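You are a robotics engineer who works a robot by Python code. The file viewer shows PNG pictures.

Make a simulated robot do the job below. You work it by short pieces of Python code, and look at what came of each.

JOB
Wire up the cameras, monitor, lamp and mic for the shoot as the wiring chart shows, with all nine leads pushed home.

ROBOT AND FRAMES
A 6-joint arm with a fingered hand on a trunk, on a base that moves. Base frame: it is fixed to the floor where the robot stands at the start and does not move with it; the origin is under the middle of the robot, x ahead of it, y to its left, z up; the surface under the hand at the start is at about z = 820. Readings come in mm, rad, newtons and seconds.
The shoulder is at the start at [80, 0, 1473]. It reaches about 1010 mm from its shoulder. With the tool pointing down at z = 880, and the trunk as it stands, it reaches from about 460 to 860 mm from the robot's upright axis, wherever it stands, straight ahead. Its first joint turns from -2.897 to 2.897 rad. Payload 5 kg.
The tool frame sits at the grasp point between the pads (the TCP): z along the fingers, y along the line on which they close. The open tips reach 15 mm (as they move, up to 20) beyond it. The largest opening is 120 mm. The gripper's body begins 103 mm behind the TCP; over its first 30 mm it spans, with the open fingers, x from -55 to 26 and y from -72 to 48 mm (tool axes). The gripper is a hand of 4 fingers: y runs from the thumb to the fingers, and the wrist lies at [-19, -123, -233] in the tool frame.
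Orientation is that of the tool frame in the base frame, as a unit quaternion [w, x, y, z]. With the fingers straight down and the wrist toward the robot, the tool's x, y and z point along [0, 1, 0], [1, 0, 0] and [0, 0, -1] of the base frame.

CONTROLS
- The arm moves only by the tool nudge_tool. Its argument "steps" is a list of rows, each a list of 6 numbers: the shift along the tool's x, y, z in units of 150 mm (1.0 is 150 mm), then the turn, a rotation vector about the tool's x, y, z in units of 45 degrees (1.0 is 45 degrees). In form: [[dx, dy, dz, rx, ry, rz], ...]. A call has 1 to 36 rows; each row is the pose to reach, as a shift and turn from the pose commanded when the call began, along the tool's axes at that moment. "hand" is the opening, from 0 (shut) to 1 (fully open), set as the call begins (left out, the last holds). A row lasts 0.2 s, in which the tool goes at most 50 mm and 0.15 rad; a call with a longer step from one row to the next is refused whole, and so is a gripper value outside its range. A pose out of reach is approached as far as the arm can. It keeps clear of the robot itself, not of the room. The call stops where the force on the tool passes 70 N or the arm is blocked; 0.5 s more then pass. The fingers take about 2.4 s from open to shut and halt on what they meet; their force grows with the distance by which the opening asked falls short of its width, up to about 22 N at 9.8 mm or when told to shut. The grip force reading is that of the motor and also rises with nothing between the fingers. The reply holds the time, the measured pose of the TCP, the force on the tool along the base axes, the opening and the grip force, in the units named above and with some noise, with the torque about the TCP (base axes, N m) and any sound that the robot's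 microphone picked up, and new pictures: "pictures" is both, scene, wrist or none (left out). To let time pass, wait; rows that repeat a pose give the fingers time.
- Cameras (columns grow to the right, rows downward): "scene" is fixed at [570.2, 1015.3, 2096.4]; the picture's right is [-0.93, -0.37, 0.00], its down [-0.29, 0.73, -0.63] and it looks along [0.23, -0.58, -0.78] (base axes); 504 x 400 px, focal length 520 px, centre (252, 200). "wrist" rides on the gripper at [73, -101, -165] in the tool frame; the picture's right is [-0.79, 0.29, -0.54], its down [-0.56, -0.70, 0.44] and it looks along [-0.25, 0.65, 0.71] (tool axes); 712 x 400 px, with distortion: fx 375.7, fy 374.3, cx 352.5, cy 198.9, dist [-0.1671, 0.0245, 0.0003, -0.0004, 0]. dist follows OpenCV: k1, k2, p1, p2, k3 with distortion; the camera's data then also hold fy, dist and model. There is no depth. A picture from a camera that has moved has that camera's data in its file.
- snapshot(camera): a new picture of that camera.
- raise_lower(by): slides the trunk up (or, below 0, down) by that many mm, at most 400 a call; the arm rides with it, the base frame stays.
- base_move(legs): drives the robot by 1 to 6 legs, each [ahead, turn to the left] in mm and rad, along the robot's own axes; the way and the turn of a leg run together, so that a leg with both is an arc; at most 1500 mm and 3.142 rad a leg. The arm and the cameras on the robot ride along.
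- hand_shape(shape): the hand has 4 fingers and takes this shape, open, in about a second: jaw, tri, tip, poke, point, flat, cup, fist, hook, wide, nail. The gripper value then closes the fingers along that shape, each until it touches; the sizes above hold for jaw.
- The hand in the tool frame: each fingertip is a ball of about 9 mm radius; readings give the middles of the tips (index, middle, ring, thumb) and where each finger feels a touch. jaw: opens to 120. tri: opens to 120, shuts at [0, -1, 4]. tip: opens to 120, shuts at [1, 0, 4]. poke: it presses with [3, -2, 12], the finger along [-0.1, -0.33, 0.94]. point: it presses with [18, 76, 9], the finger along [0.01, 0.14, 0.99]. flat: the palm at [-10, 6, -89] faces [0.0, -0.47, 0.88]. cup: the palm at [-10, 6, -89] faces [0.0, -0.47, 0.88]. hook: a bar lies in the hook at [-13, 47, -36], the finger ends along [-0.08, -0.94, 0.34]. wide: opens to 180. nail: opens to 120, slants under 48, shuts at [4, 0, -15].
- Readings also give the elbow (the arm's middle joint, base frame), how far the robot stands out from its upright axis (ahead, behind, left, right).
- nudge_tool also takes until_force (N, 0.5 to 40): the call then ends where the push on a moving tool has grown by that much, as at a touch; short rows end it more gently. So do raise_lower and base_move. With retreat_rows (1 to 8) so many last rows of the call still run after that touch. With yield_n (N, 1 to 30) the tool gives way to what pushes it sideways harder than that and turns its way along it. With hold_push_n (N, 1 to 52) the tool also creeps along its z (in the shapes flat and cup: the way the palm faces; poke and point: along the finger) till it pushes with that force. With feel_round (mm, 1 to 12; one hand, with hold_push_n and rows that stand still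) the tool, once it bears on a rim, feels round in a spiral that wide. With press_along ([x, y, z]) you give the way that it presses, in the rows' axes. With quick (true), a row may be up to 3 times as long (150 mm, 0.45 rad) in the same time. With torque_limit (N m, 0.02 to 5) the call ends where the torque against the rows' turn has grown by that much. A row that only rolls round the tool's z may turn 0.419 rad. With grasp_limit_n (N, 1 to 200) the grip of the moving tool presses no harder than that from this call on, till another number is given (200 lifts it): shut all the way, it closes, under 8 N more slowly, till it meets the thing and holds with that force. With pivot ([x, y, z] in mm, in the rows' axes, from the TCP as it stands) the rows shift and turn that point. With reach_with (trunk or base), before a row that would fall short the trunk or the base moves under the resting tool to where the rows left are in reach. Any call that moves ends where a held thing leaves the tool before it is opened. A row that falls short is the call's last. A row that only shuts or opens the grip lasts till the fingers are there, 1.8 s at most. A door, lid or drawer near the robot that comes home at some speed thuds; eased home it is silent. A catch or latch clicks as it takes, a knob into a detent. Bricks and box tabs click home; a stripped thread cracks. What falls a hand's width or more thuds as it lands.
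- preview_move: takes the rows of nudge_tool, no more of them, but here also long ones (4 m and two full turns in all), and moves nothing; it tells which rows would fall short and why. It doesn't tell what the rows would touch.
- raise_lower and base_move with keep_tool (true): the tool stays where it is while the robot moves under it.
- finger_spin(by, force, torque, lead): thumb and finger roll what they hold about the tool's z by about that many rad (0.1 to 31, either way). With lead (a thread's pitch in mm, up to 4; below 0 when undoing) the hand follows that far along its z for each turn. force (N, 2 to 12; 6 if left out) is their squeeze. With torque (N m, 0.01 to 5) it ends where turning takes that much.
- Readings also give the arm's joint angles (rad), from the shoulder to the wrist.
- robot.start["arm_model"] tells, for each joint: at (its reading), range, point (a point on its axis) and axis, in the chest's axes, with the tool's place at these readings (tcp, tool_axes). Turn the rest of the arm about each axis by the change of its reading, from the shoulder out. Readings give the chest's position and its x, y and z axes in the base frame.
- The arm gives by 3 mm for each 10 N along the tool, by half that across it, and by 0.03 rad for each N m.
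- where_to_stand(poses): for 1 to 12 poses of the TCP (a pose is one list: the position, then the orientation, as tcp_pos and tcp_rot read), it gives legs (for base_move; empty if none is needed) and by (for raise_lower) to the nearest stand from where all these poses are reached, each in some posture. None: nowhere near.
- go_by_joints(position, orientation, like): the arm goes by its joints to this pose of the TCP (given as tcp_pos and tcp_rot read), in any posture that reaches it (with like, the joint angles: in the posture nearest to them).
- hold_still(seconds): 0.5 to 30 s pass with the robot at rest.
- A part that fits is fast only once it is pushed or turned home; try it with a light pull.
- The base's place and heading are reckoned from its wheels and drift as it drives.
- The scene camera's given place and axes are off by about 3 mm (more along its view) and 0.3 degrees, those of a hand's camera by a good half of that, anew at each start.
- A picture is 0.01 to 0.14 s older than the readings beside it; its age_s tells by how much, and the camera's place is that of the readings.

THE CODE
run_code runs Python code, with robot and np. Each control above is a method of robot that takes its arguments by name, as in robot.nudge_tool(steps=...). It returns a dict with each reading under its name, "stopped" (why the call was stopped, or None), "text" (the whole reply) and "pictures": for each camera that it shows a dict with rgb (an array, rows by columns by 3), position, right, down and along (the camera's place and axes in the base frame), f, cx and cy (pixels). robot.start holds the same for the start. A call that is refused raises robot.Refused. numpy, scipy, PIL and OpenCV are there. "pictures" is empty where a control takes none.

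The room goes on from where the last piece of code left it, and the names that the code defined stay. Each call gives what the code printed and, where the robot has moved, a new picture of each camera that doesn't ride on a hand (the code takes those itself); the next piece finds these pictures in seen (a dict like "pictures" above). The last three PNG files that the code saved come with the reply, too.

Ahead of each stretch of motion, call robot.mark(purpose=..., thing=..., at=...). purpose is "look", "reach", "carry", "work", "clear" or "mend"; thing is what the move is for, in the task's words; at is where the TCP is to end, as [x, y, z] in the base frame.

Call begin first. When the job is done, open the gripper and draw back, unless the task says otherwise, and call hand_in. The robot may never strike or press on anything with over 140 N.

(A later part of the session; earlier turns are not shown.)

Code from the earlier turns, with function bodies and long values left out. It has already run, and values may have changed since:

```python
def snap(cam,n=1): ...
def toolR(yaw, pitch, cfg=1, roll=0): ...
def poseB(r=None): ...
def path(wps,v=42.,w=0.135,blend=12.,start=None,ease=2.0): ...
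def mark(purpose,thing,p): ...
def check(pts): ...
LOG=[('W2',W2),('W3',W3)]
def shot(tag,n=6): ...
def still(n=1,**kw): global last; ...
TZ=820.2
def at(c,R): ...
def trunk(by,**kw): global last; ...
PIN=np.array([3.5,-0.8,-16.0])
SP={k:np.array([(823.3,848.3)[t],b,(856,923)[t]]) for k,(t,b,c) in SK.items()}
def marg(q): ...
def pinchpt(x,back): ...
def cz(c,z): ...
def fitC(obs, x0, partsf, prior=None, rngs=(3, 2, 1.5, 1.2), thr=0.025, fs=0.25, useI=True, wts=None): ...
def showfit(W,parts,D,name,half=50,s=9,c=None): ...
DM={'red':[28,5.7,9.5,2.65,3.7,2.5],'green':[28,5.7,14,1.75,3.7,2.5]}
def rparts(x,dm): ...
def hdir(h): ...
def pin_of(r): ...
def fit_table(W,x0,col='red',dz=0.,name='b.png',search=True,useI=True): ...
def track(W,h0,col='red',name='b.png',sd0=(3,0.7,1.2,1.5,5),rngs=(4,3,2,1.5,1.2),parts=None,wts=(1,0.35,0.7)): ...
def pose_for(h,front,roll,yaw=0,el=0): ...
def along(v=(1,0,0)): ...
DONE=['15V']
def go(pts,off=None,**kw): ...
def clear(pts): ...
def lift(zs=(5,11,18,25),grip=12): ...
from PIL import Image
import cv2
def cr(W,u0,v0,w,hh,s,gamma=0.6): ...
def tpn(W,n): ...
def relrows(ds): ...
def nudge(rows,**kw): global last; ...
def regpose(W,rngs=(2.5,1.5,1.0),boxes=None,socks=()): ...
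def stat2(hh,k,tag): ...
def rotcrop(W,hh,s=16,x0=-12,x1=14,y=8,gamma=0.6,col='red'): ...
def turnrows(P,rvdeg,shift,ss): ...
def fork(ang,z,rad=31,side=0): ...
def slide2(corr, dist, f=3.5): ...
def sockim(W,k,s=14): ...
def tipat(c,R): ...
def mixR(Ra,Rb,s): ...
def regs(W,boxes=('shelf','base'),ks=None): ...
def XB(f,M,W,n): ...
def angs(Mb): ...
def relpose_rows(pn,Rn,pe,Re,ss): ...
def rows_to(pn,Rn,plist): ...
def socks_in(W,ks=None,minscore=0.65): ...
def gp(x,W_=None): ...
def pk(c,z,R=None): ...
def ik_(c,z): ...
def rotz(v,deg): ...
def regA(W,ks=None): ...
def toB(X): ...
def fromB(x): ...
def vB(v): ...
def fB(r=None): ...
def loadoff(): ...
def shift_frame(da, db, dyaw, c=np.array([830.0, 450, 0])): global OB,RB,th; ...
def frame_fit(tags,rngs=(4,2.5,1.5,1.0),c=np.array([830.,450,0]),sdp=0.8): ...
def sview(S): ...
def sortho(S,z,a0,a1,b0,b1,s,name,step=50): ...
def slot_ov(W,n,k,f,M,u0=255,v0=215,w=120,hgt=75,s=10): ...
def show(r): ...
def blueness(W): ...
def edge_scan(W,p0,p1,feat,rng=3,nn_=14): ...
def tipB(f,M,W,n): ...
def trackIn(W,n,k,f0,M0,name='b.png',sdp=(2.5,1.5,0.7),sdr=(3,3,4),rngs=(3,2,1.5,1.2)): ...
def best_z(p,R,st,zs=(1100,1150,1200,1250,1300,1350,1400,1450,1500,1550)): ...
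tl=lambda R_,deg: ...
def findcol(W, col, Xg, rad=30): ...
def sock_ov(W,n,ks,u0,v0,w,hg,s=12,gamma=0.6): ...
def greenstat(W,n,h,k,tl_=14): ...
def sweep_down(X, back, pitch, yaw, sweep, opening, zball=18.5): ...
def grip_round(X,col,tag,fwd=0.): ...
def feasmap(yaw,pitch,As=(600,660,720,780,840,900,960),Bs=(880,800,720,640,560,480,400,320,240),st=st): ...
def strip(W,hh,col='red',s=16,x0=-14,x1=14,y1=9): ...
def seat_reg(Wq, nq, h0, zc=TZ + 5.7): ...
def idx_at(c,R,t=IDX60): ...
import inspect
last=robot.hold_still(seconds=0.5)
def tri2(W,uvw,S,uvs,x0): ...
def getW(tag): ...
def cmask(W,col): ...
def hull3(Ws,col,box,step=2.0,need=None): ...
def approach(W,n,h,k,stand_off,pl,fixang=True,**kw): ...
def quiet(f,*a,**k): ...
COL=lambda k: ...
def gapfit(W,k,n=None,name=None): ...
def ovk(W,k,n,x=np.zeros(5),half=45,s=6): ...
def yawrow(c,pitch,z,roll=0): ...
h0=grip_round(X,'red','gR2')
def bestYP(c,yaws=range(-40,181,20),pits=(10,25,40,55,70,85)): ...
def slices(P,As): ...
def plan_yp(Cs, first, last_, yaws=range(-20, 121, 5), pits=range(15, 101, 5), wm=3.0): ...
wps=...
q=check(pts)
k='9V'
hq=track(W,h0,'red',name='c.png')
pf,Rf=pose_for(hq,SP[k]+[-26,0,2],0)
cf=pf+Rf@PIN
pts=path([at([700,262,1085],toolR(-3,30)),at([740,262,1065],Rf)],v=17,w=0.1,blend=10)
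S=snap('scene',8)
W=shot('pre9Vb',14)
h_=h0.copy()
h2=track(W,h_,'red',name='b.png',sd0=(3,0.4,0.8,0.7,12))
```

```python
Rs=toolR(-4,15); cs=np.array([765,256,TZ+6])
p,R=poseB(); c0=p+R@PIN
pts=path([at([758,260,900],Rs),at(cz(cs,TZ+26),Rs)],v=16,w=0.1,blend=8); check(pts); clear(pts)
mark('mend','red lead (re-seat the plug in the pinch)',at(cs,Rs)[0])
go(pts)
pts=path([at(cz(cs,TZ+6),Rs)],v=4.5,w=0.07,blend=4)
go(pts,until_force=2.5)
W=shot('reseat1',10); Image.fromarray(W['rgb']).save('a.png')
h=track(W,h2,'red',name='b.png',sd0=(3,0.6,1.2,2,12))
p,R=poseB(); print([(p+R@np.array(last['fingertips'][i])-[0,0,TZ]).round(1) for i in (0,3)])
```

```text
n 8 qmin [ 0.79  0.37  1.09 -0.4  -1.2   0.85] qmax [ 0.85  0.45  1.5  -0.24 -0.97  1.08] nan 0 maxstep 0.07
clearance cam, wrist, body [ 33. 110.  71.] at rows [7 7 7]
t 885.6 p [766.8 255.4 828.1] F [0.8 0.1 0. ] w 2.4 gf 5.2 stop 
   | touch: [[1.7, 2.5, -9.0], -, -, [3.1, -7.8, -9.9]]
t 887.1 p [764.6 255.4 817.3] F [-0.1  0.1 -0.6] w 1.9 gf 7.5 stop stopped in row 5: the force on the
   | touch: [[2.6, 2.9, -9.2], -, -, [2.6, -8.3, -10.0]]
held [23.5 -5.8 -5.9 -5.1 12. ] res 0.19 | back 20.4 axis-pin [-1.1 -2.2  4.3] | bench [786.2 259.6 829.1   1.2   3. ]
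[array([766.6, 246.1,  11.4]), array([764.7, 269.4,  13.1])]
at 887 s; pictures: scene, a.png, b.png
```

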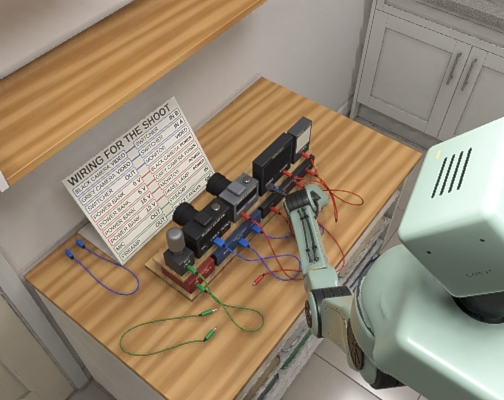

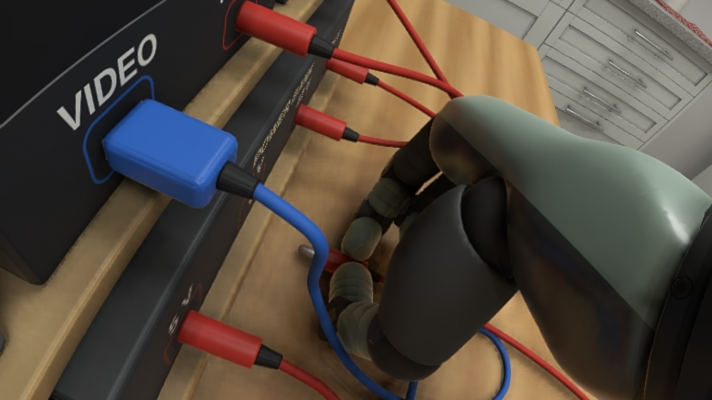

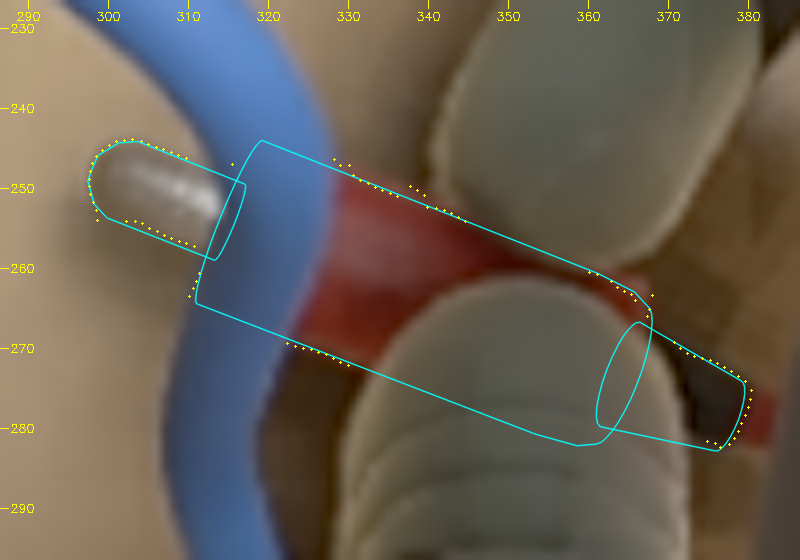

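```python
src=inspect.getsource(fitC).replace("                if useI: m_&=~inside(I,uv,0.5)\n","                if useI: m_&=~inside(I,uv,0.5)\n                if EXCOL:\n                    mk=exmask(W); ui=np.clip(np.round(uv).astype(int),0,[711,399]); m_&=~mk[ui[:,1],ui[:,0]]\n")
EXCOL=['blue']
def exmask(W):
    key='ex'+''.join(EXCOL)
    if key not in W:
        m=np.zeros(W['f32'].shape[:2],bool)
        for c_ in EXCOL: m|=cmask(W,c_)
        m=cv2.morphologyEx(m.astype(np.uint8),cv2.MORPH_OPEN,np.ones((2,2),np.uint8)); W[key]=cv2.dilate(m,cv2.getStructuringElement(cv2.MORPH_ELLIPSE,(9,9)))>0
    return W[key]
exec(src,globals())
p,R=poseB(); c0=p+R@PIN; print(c0)
c1=np.array([767.5,258,c0[2]])
pts=[at(c0,R)]+path([at(c1,toolR(-4,25))],v=5,w=0.05,blend=4)
go(pts,hand=14/120)
pts=path([at(cz(c1,TZ+6),toolR(-4,25))],v=3,w=0.07,blend=3)
go(pts,until_force=2.5)
W=shot('reseat2',10); Image.fromarray(cr(W,260,190,180,130,6,0.5)).save('a.png')
X=fit_table(W,[786,259,1],'red')
p,R=poseB(); print([(p+R@np.array(last['fingertips'][i])-[0,0,TZ]).round(1) for i in (0,3)])
```

```text
[763.933 256.112 833.665]
t 889.1 p [773.  259.2 817.6] F [-0.3  0.3  0. ] w 15.7 gf 0.1 stop 
t 890.4 p [770.1 255.7 814.8] F [ 0.9 -0.8  0.7] w 15.7 gf 0.1 stop stopped in row 3: the force on the
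   | touch: [-, -, -, [-2.1, -13.4, -6.8]]
table [785.4 257.1 825.7   1.4   0. ] res 0.16 n 91
[array([767.4, 239.2,   9.6]), array([766.4, 272.8,  11.9])]
at 890 s; pictures: scene, a.png, b.png
```

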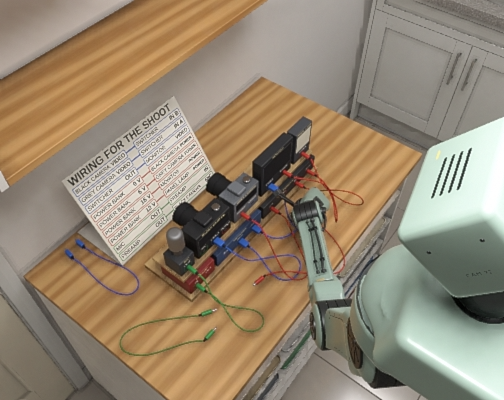

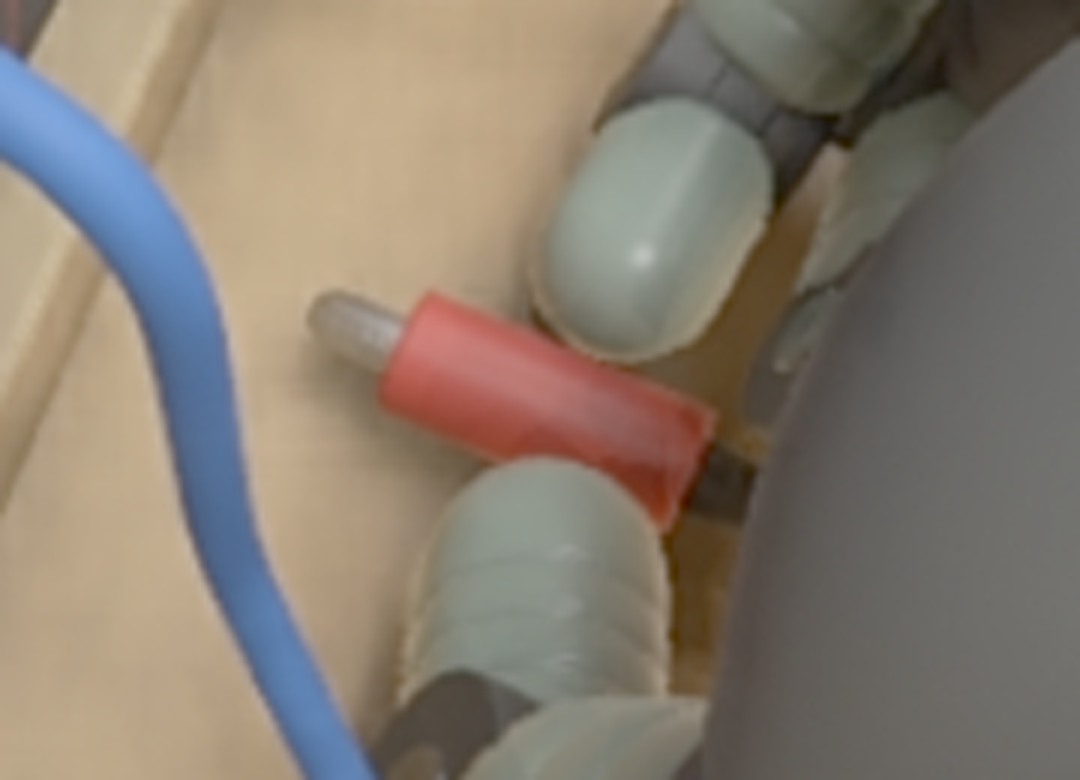

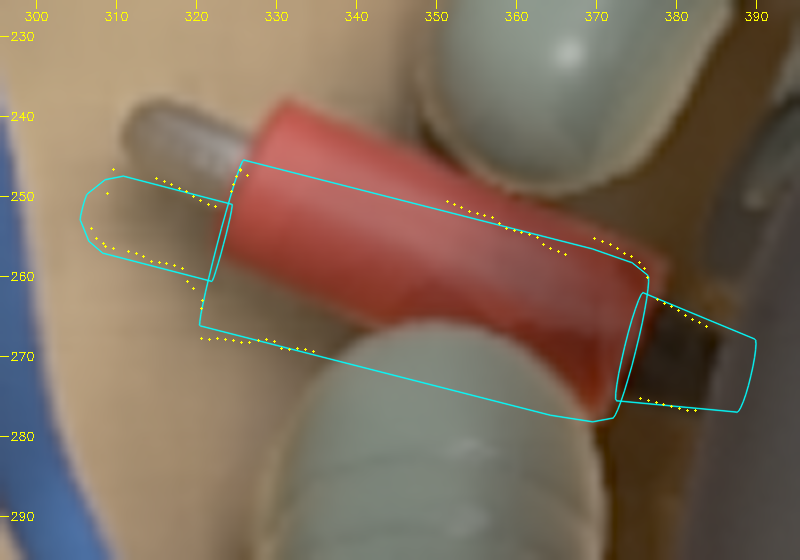

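```python
X=fit_table(W,[783,252.5,-10],'red')
p,R=poseB(); print(p+R@pin_of(last), pinchpt(X,19.5))
```

```text
table [784.8 251.4 825.7  -8.4   0. ] res 0.14 n 133
[766.839 255.194 830.971] [765.535 254.258 825.7  ]
at 890 s; pictures: b.png
```

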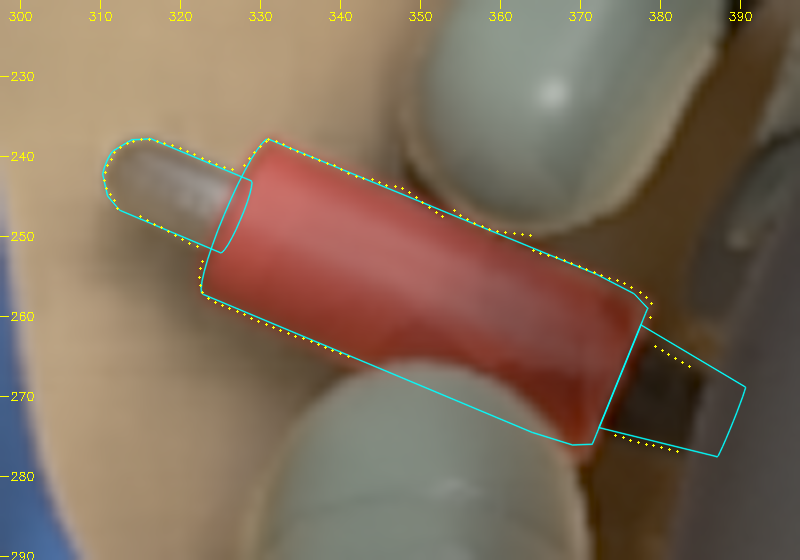

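```python
def fit_tilt(W,x0,col,name='b.png'):
    pf=lambda x,W:rparts([x[0],x[1],TZ+5.7+x[4],x[2],x[3]],DM[col]); best=None
    for el in (0,-6,-12):
        x,e,D,sd=fitC([W],np.r_[x0[0],x0[1],x0[2]+el*0.6,el,0],pf,lambda x:[x[4]/0.5],rngs=(3,2,1.5,1.2),wts=(1,0.35,0.7))
        print(x.round(1),round(e,3),sd.round(1))
        if best is None or e<best[1]: best=(x,e,D)
    x,e,D=best; showfit(W,pf(x,W),D,name,s=8); return np.array([x[0],x[1],TZ+5.7+x[4],x[2],x[3]])
Xt=fit_tilt(W,[784.8,251.4,-8.4],'red')
```

```text
[784.5 251.7 -11.6  -5.    0.2] 0.12 [0.2 0.4 1.8 2.7 0.6]
[784.5 251.7 -11.6  -5.    0.2] 0.12 [0.2 0.4 1.8 2.7 0.6]
[784.5 251.7 -11.6  -5.    0.2] 0.119 [0.2 0.4 1.8 2.7 0.6]
at 890 s; pictures: b.png
```

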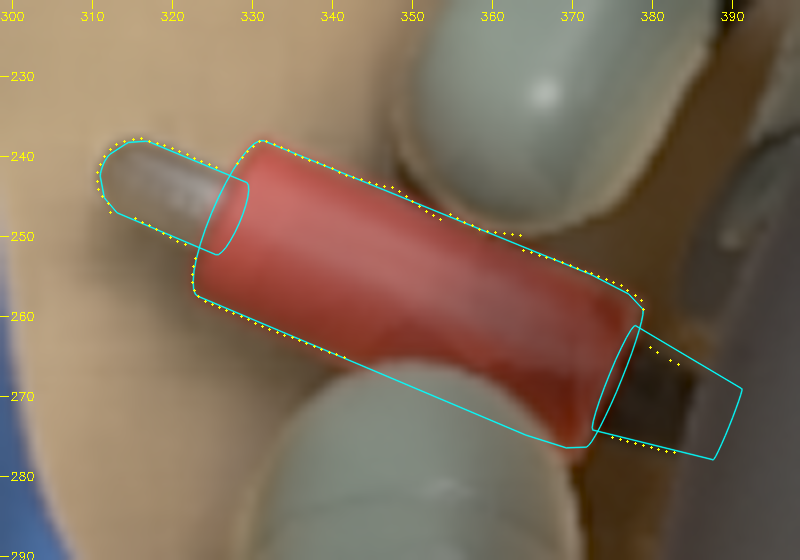

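```python
p,R=poseB(); c0=p+R@PIN; pin=p+R@pin_of(last); tgt=pinchpt(np.r_[Xt[:3],Xt[3],0],19.5); d=tgt-pin; d[2]=0
Rn=toolR(-15.5,25)
pts=path([at(c0+d+[0,0,0.5],Rn)],v=5,w=0.06,blend=3); clear(pts)
go(pts)
X=Xt.copy(); X[4]=0
h0=grip_round(X,'red','gR2b')
```

```text
clearance cam, wrist, body [ 42. 111.  71.] at rows [3 3 3]
t 891.6 p [769.5 256.1 817. ] F [-1.  -0.1  0.3] w 15.6 gf 0.0 stop 
t 893.3 p [769.4 255.8 816.6] F [-0.2  0.3  3. ] w 4.9 gf 4.6 stop 
   | mean F [-0.2  0.1  2.6]
   | touch: [[2.9, 4.2, -9.9], -, -, [3.2, -5.9, -11.6]]
t 894.2 p [769.7 255.7 815.5] F [-0.4  0.1  2.7] w 4.0 gf 15.1 stop 
   | mean F [0.  0.1 3. ]
   | touch: [[3.1, 5.8, -8.9], -, -, [2.8, -5.6, -10.3]]
table [787.3 252.9 826.2 -12.6   0. ] res 0.19 n 83
h [20.6 -2.  -2.1 -2.6 25.2] back 20.7 axis-pin [-2.4 -1.5  5. ]
at 894 s; pictures: scene, b.png, a.png
```

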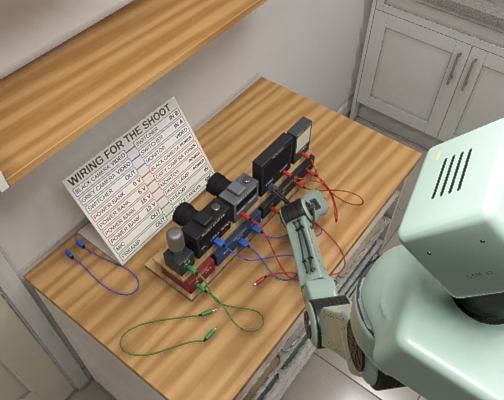

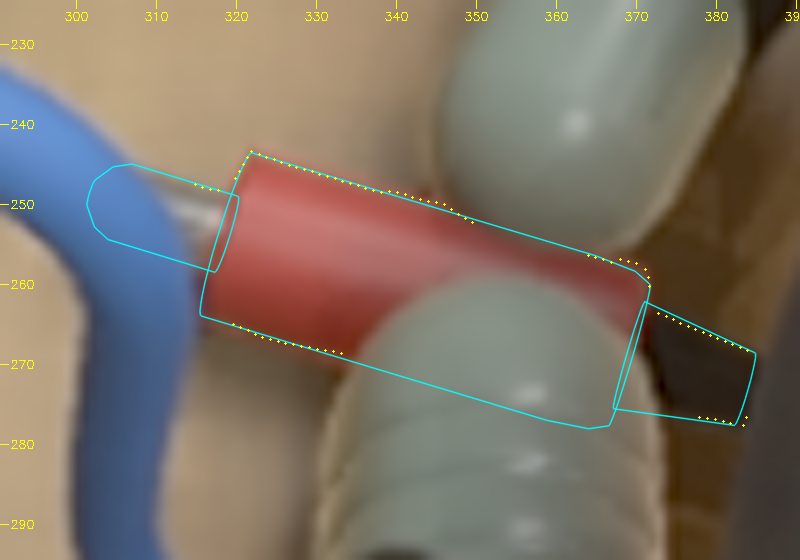

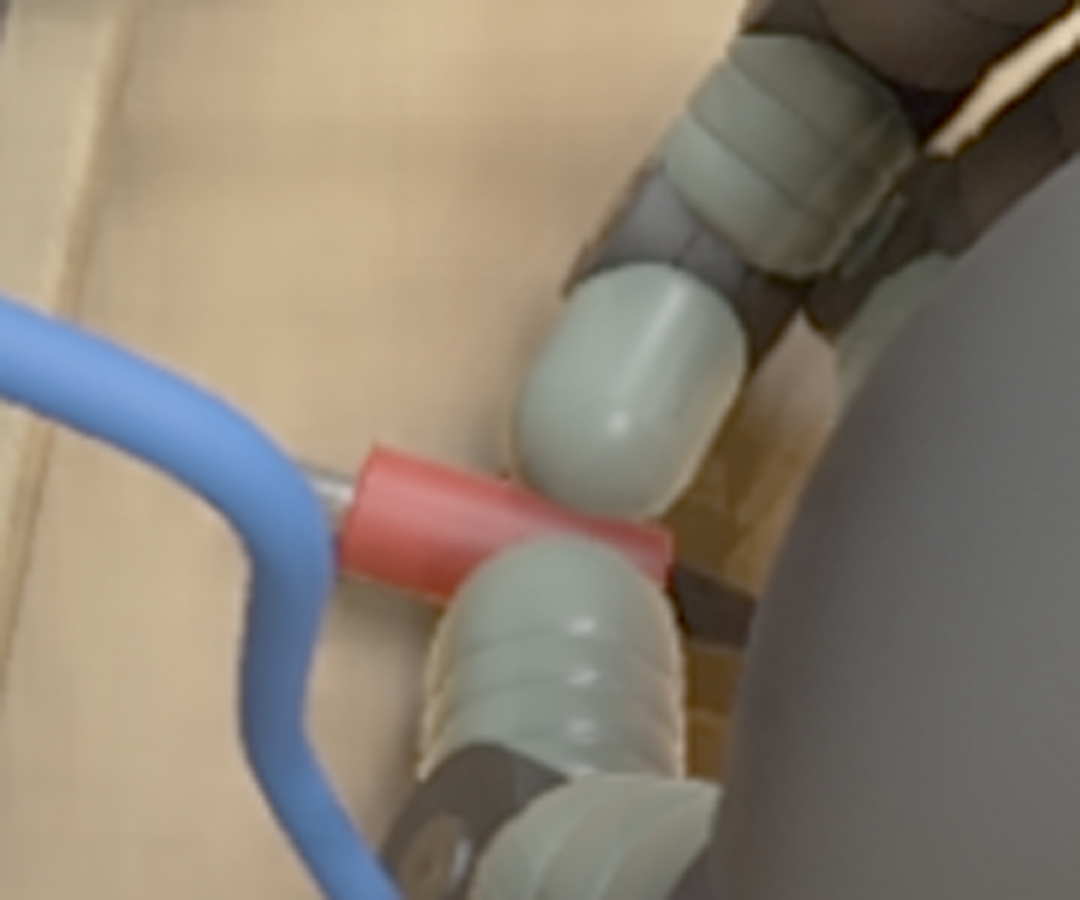

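```python
Wq=LOG[-1][1]; nq=regA(Wq); h1=seat_reg(Wq,nq,h0,zc=TZ+5.7); pin=pin_of(last); s=(pin-h1[:3])@hdir(h1); print(h1.round(1),(h1[:3]+s*hdir(h1)-pin).round(1))
h0=(h0+h1)/2
pf,Rf=pose_for(h0,SP[k]+[-21,0,2.0],0)
up=lift((5,11))
pts=up+path([(pf+[-6,-1,-3],Rf),(pf,Rf)],v=7,w=0.06,blend=5,start=up[-1]); check(pts); clear(pts)
mark('carry','red lead to power bank 9 V',pf)
go(pts,grasp_limit_n=15,hand=0)
W=shot('a9V',10)
n=regA(W); h=track(W,h0,'red'); e=greenstat(W,n,h,k,9.5)
Image.fromarray(sock_ov(W,n,[k],240,200,140,100,8)).save('a.png')
```

```text
reg [-1.6  0.1  0.3 -1.3  2.3  2.3] sd [0.06 0.14 0.12] 0.11 152 []
[20.5 -1.7 -1.6 -2.7 25.1] [-2.7 -1.1  5.6]
n 8 qmin [ 0.77  0.39  1.09 -0.5  -0.9   1.06] qmax [ 0.82  0.4   1.19 -0.27 -0.86  1.43] nan 0 maxstep 0.09
clearance cam, wrist, body [ 42. 112.  72.] at rows [0 0 0]
t 896.6 p [784.5 259.1 846. ] F [0.1 0.7 0.2] w 2.3 gf 7.7 stop 
   | touch: [[1.3, 3.3, -10.6], -, -, [2.9, -6.0, -10.0]]
reg [-0.   0.3  0.7 -1.7  1.1  2. ] sd [0.06 0.09 0.15] 0.12 215 []
held [20.  -2.2 -0.7 -2.4 25. ] res 0.09 | back 20.6 axis-pin [-2.5 -0.   5.4] | bench [802.4 260.4 855.1  -0.5   0. ]
front [-21.31   0.48  -0.97] tip [-11.81   0.41  -0.98] [-0.4 -0. ]
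at 897 s; pictures: scene, b.png, a.png
```

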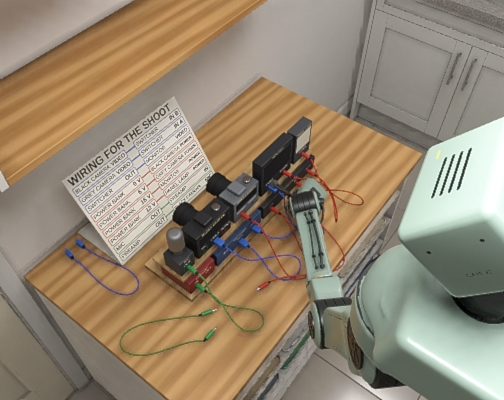

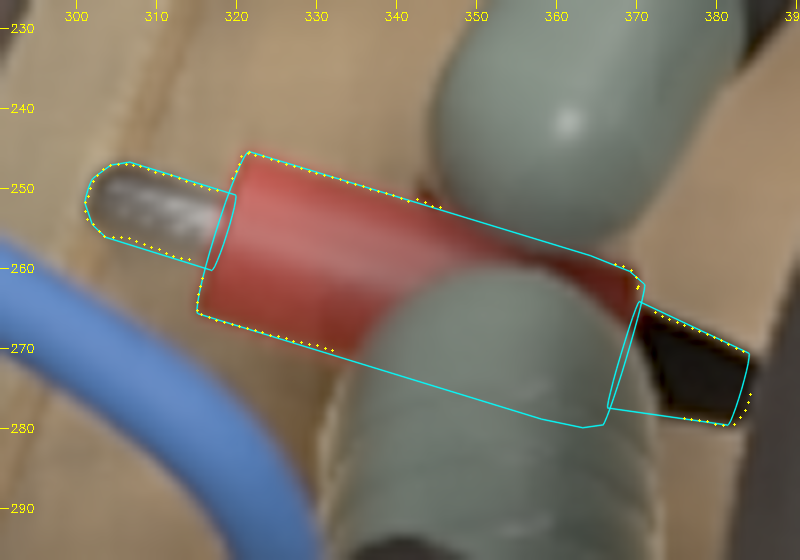

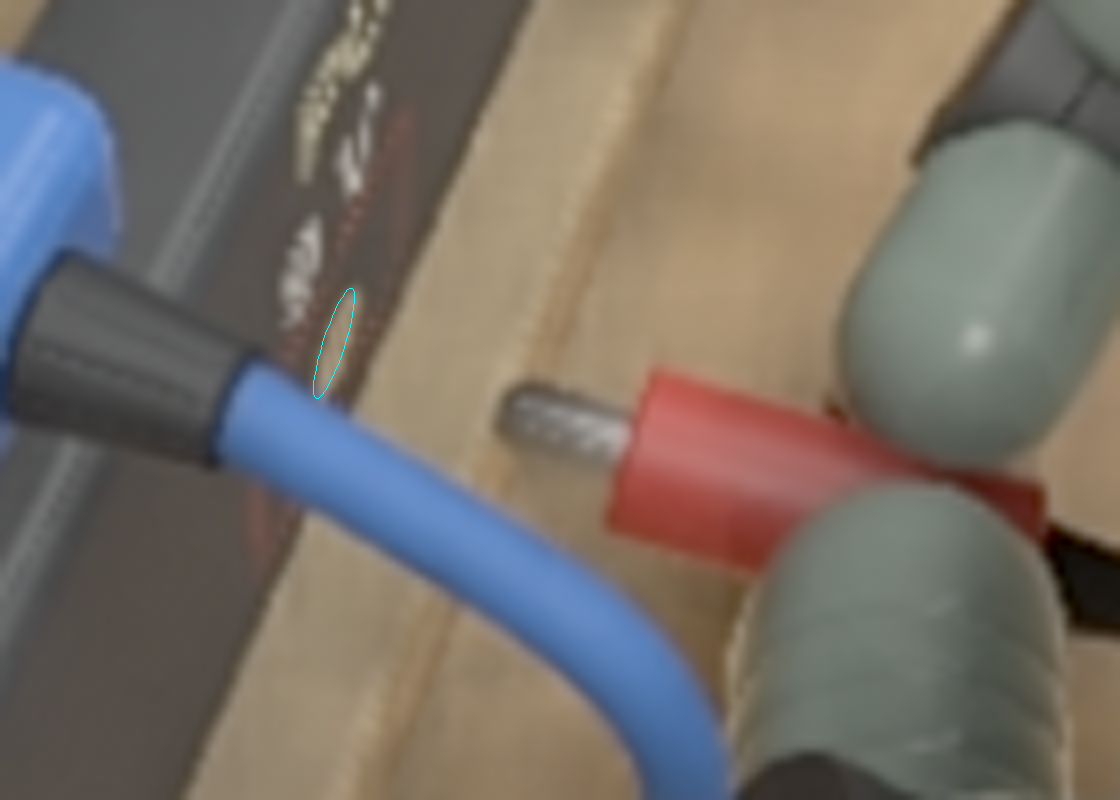

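```python
nudge(relrows([[3,-0.1,0.2],[6,-0.3,0.4],[8.8,-0.4,0.6],[8.8,-0.4,0.6]]),hand=0,grasp_limit_n=15)
W=shot('b9V',10)
n=regA(W); h=track(W,h,'red'); e=greenstat(W,n,h,k,9.5)
Image.fromarray(sock_ov(W,n,[k],260,200,140,100,8)).save('a.png')
```

```text
t 897.5 p [792.8 259.1 846.9] F [0.1 0.7 0.9] w 2.3 gf 7.2 stop 
   | touch: [[2.3, 4.3, -10.3], -, -, [3.2, -5.7, -10.0]]
reg [ 0.4 -0.1  0.  -1.8  1.6  1. ] sd [0.07 0.1  0.17] 0.1 203 []
held [20.2 -2.2 -0.9 -2.2 24.3] res 0.08 | back 20.6 axis-pin [-2.4 -0.1  5.4] | bench [810.8 260.5 856.3  -0.7   0.7]
front [-12.47   0.17  -0.4 ] tip [-2.97  0.05 -0.3 ] [-0.7  0.7]
at 898 s; pictures: scene, b.png, a.png
```

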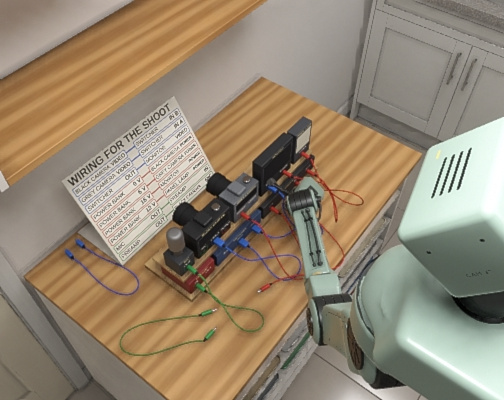

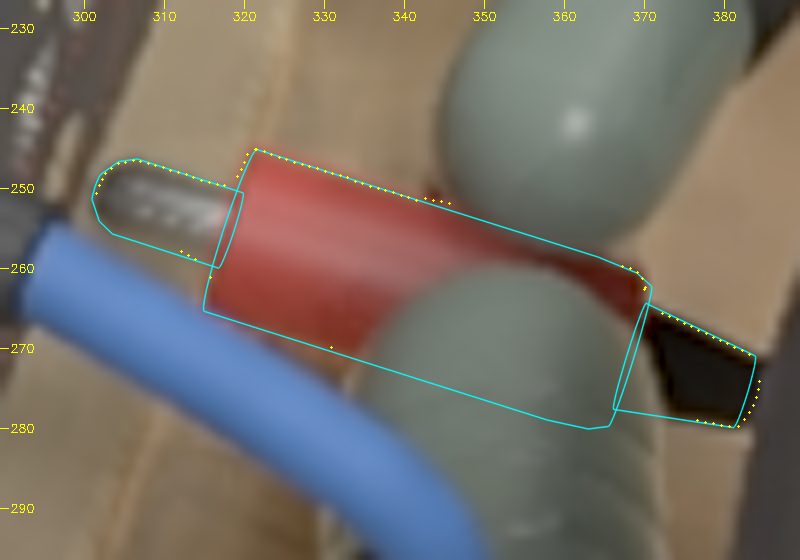

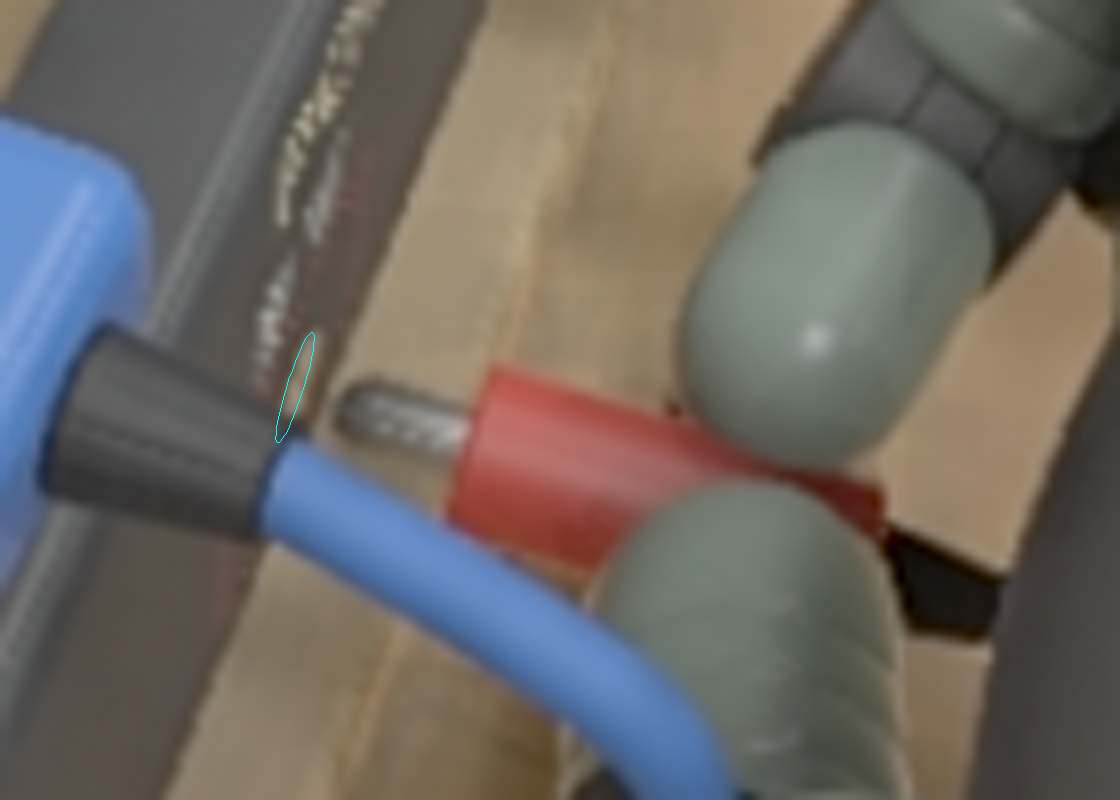

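```python
mark('work','red lead into power bank 9 V',poseB()[0]+[13,0,0])
nudge(relrows([[2,0,0],[4,0,0],[6,0,0],[8,0,0],[10,0,0],[12,0,0],[14,0,0]]),until_force=3.5,hand=0,grasp_limit_n=15)
W=shot('c9V',10)
n=regA(W); h=track(W,h,'red'); e=greenstat(W,n,h,k,9.5)
Image.fromarray(sock_ov(W,n,[k],260,200,140,100,8)).save('a.png')
```

```text
t 899.4 p [799.7 258.2 847.8] F [-1.3 -1.3 -0.7] w 1.0 gf 13.3 stop stopped in row 6: the force on the
   | touch: [[6.0, 5.3, -8.3], -, -, [3.0, -6.5, -9.8]]
reg [-0.5  1.3 -0.6 -1.2  3.5  1.4] sd [0.07 0.12 0.2 ] 0.12 173 []
held [20.1 -2.1 -2.  -2.  21.4] res 0.08 | back 18.7 axis-pin [-2.3 -1.6  5.7] | bench [817.1 259.4 858.2  -0.9   3.6]
front [-7.04  0.41  0.82] tip [2.44 0.27 1.39] [-0.8  3.4]
at 900 s; pictures: scene, b.png, a.png
```

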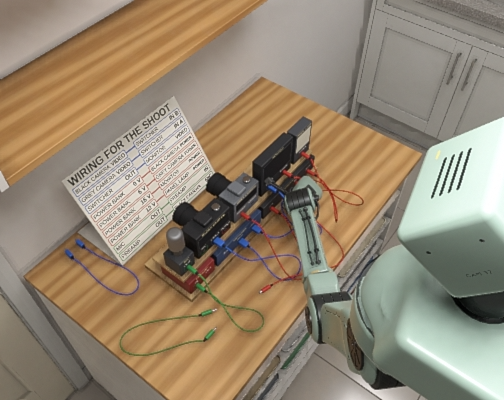

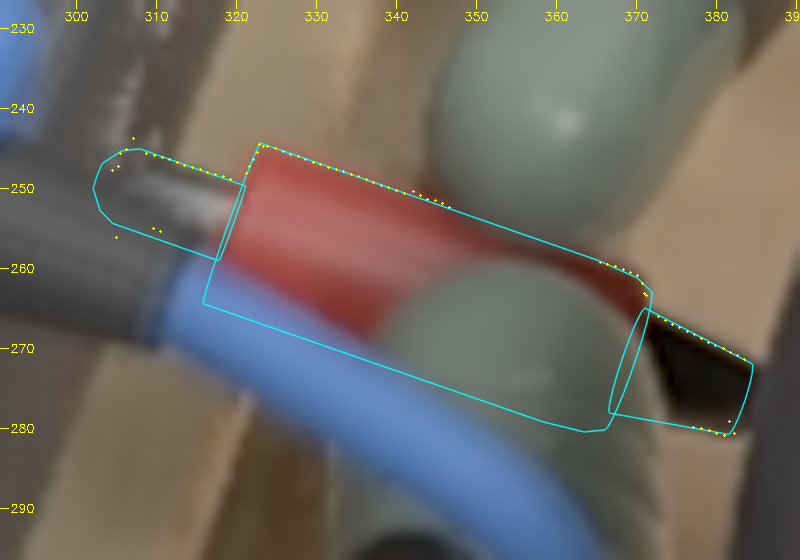

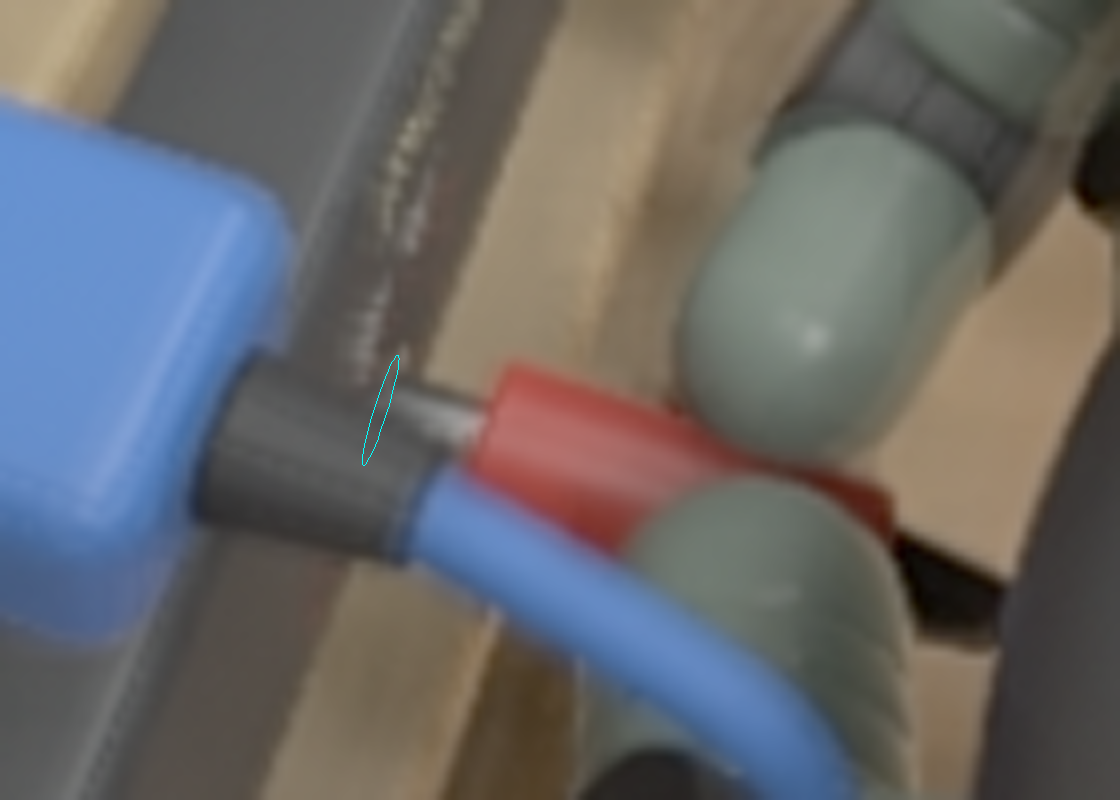

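```python
W=shot('c9Vb',12)
n=regA(W); h=track(W,h,'red'); e=greenstat(W,n,h,k,9.5)
Image.fromarray(sock_ov(W,n,[k],280,220,80,60,13)).save('a.png'); print(last['fingertips'])
```

```text
reg [-0.5  2.2 -0.2 -1.7  0.9  1.6] sd [0.07 0.1  0.18] 0.11 197 []
held [20.1 -2.  -2.1 -1.9 21.1] res 0.08 | back 18.6 axis-pin [-2.3 -1.6  5.7] | bench [817.  259.3 858.2  -1.    3.9]
front [-7.13  1.33  1.26] tip [2.35 1.17 1.9 ] [-0.9  3.9]
[[6.8, 11.0, -13.1], [-11.2, -3.1, -70.9], [-33.8, -6.1, -78.6], [3.2, -12.3, -16.0]]
at 900 s; pictures: b.png, a.png
```

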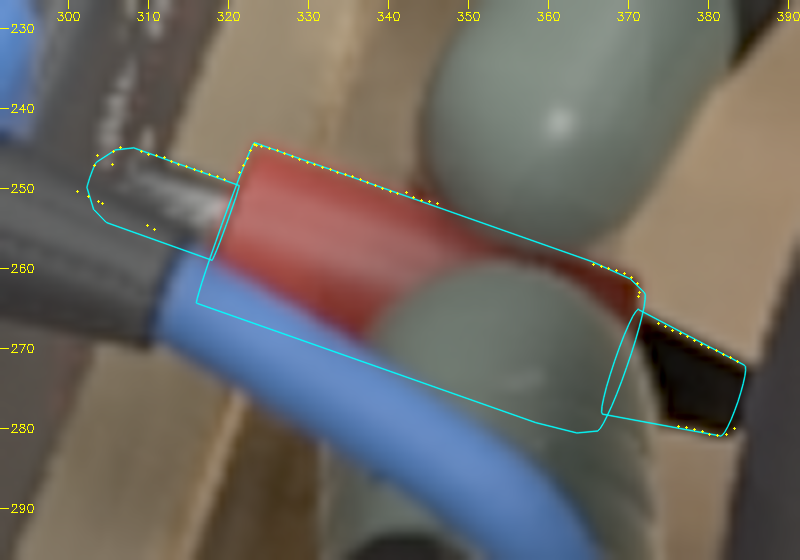

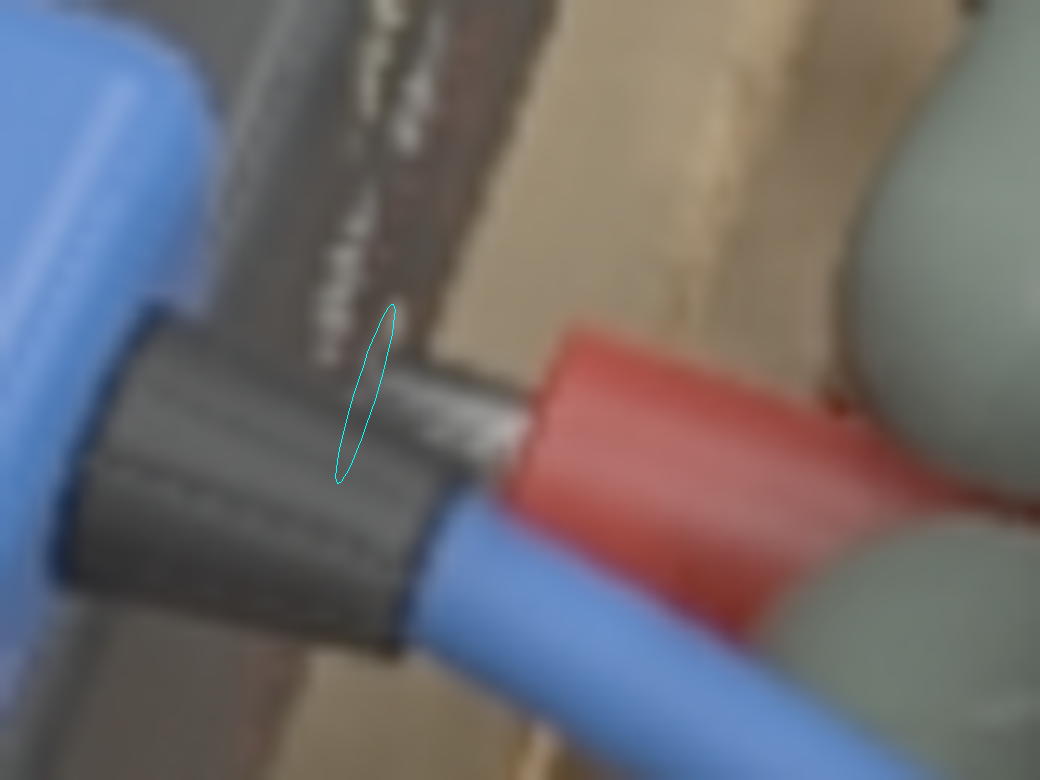

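```python
nudge(relrows([[0.3,-0.5,0],[0.6,-1.0,0],[0.6,-1.0,0],[0.6,-1.0,0]]),hand=0,grasp_limit_n=15,hold_push_n=7,press_along=along())
W=shot('d9V',12)
n=regA(W); h=track(W,h,'red'); e=greenstat(W,n,h,k,9.5)
Image.fromarray(sock_ov(W,n,[k],280,220,80,60,13)).save('a.png'); print(last['fingertips'])
```

```text
t 901.0 p [802.  256.8 848.3] F [-6.  -2.2 -0.2] w 0.7 gf 15.7 stop 
   | mean F [-5.4 -0.5 -0.4]
   | touch: [[5.7, 5.0, -6.6], -, -, [3.5, -5.9, -7.8]]
reg [-0.7  1.5 -0.5 -1.6  0.6  0.5] sd [0.07 0.1  0.19] 0.13 196 []
held [18.4 -1.2  0.3 -2.2 29.9] res 0.2 | back 18.9 axis-pin [-3.  -0.7  5.1] | bench [818.9 257.2 855.8  -0.8  -4.9]
front [-5.55 -1.57 -1.37] tip [ 3.92 -1.71 -2.18] [-0.8 -4.9]
[[7.9, 10.8, -12.9], [-11.2, -3.1, -70.9], [-33.8, -6.1, -78.6], [2.2, -12.1, -15.6]]
at 901 s; pictures: scene, b.png, a.png
```

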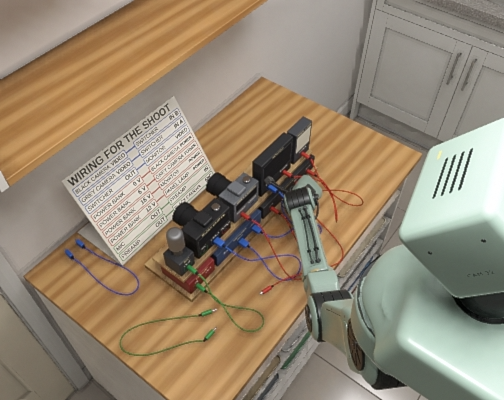

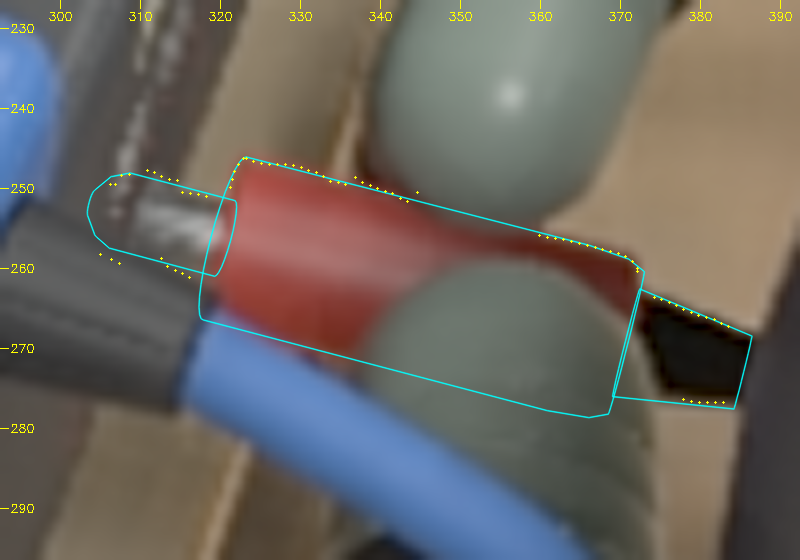

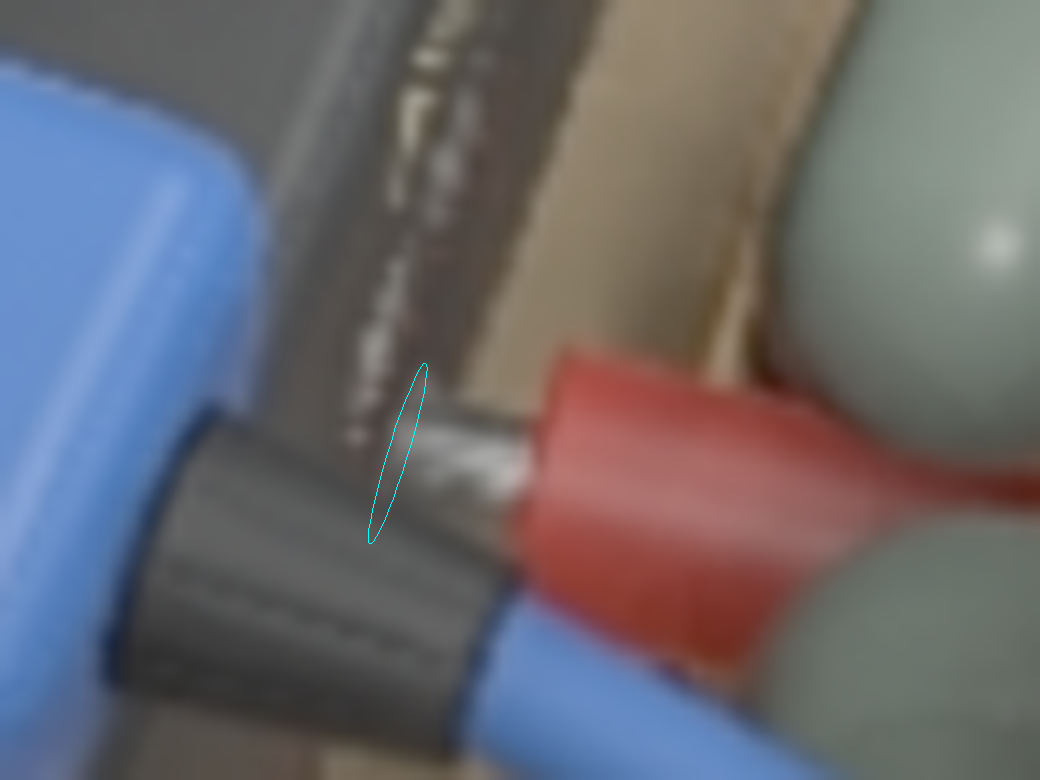

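```python
nudge(relrows([[0,0.3,0]]+[[0,0.5,0]]*8),hand=0,grasp_limit_n=20,hold_push_n=17,press_along=along())
W=shot('e9V',12)
n=regA(W)
Image.fromarray(sock_ov(W,n,[k],290,220,100,70,11)).save('a.png'); print(last['fingertips'])
```

```text
t 903.2 p [810.8 258.3 848.4] F [-15.4  -1.    0.4] w 0.7 gf 19.5 stop 
   | mean F [-12.1   0.7   0.1]
   | touch: [[0.6, 5.5, -7.6], -, -, [-0.3, -5.4, -9.0]]
   | heard: snap
reg [-1.2  1.1 -1.  -2.2  2.   0.1] sd [0.1  0.1  0.23] 0.24 197 []
[[4.6, 10.6, -13.4], [-11.2, -3.1, -70.9], [-33.8, -6.1, -78.6], [0.1, -11.0, -17.0]]
at 903 s; pictures: scene, a.png
```

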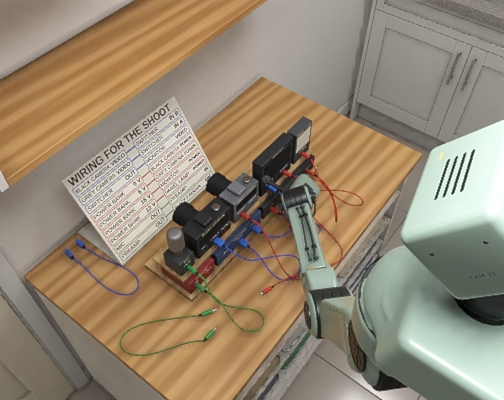

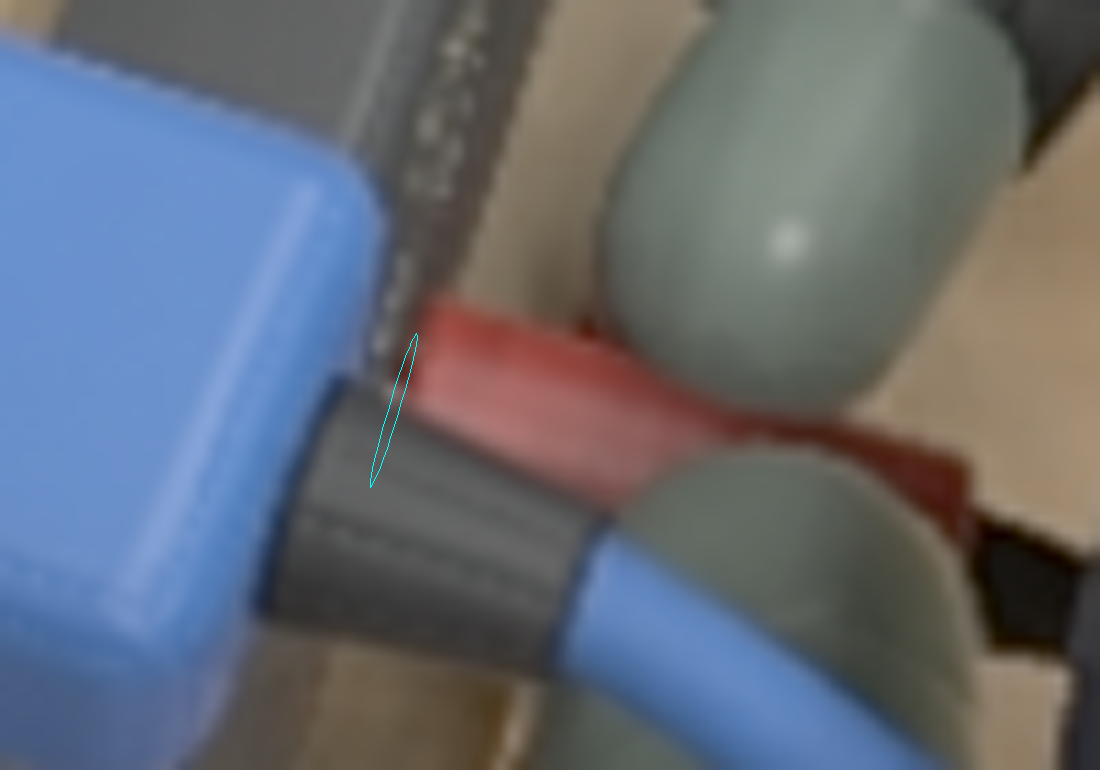

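```python
DONE.append('9V')
still(3,hand=0,grasp_limit_n=20,hold_push_n=18,press_along=along())
W=shot('f9V',12)
n=regA(W)
Image.fromarray(sock_ov(W,n,[k],290,220,100,70,11)).save('a.png')
Image.fromarray(cr(W,170,160,180,170,6,0.55)).save('b.png')
S=snap('scene',10); sortho(S,TZ+5.5,580,820,440,680,4,'c.png',step=20)
```

```text
t 904.0 p [811.1 258.2 848.6] F [-16.4   1.8   0.5] w 0.8 gf 20.2 stop 
   | mean F [-17.1   1.    0.8]
   | touch: [[0.9, 5.0, -7.2], -, -, [0.0, -5.2, -9.0]]
reg [-1.2  1.2 -1.  -2.7  1.7  0.8] sd [0.1  0.1  0.23] 0.22 195 []
at 904 s; pictures: scene, a.png, b.png, c.png
```

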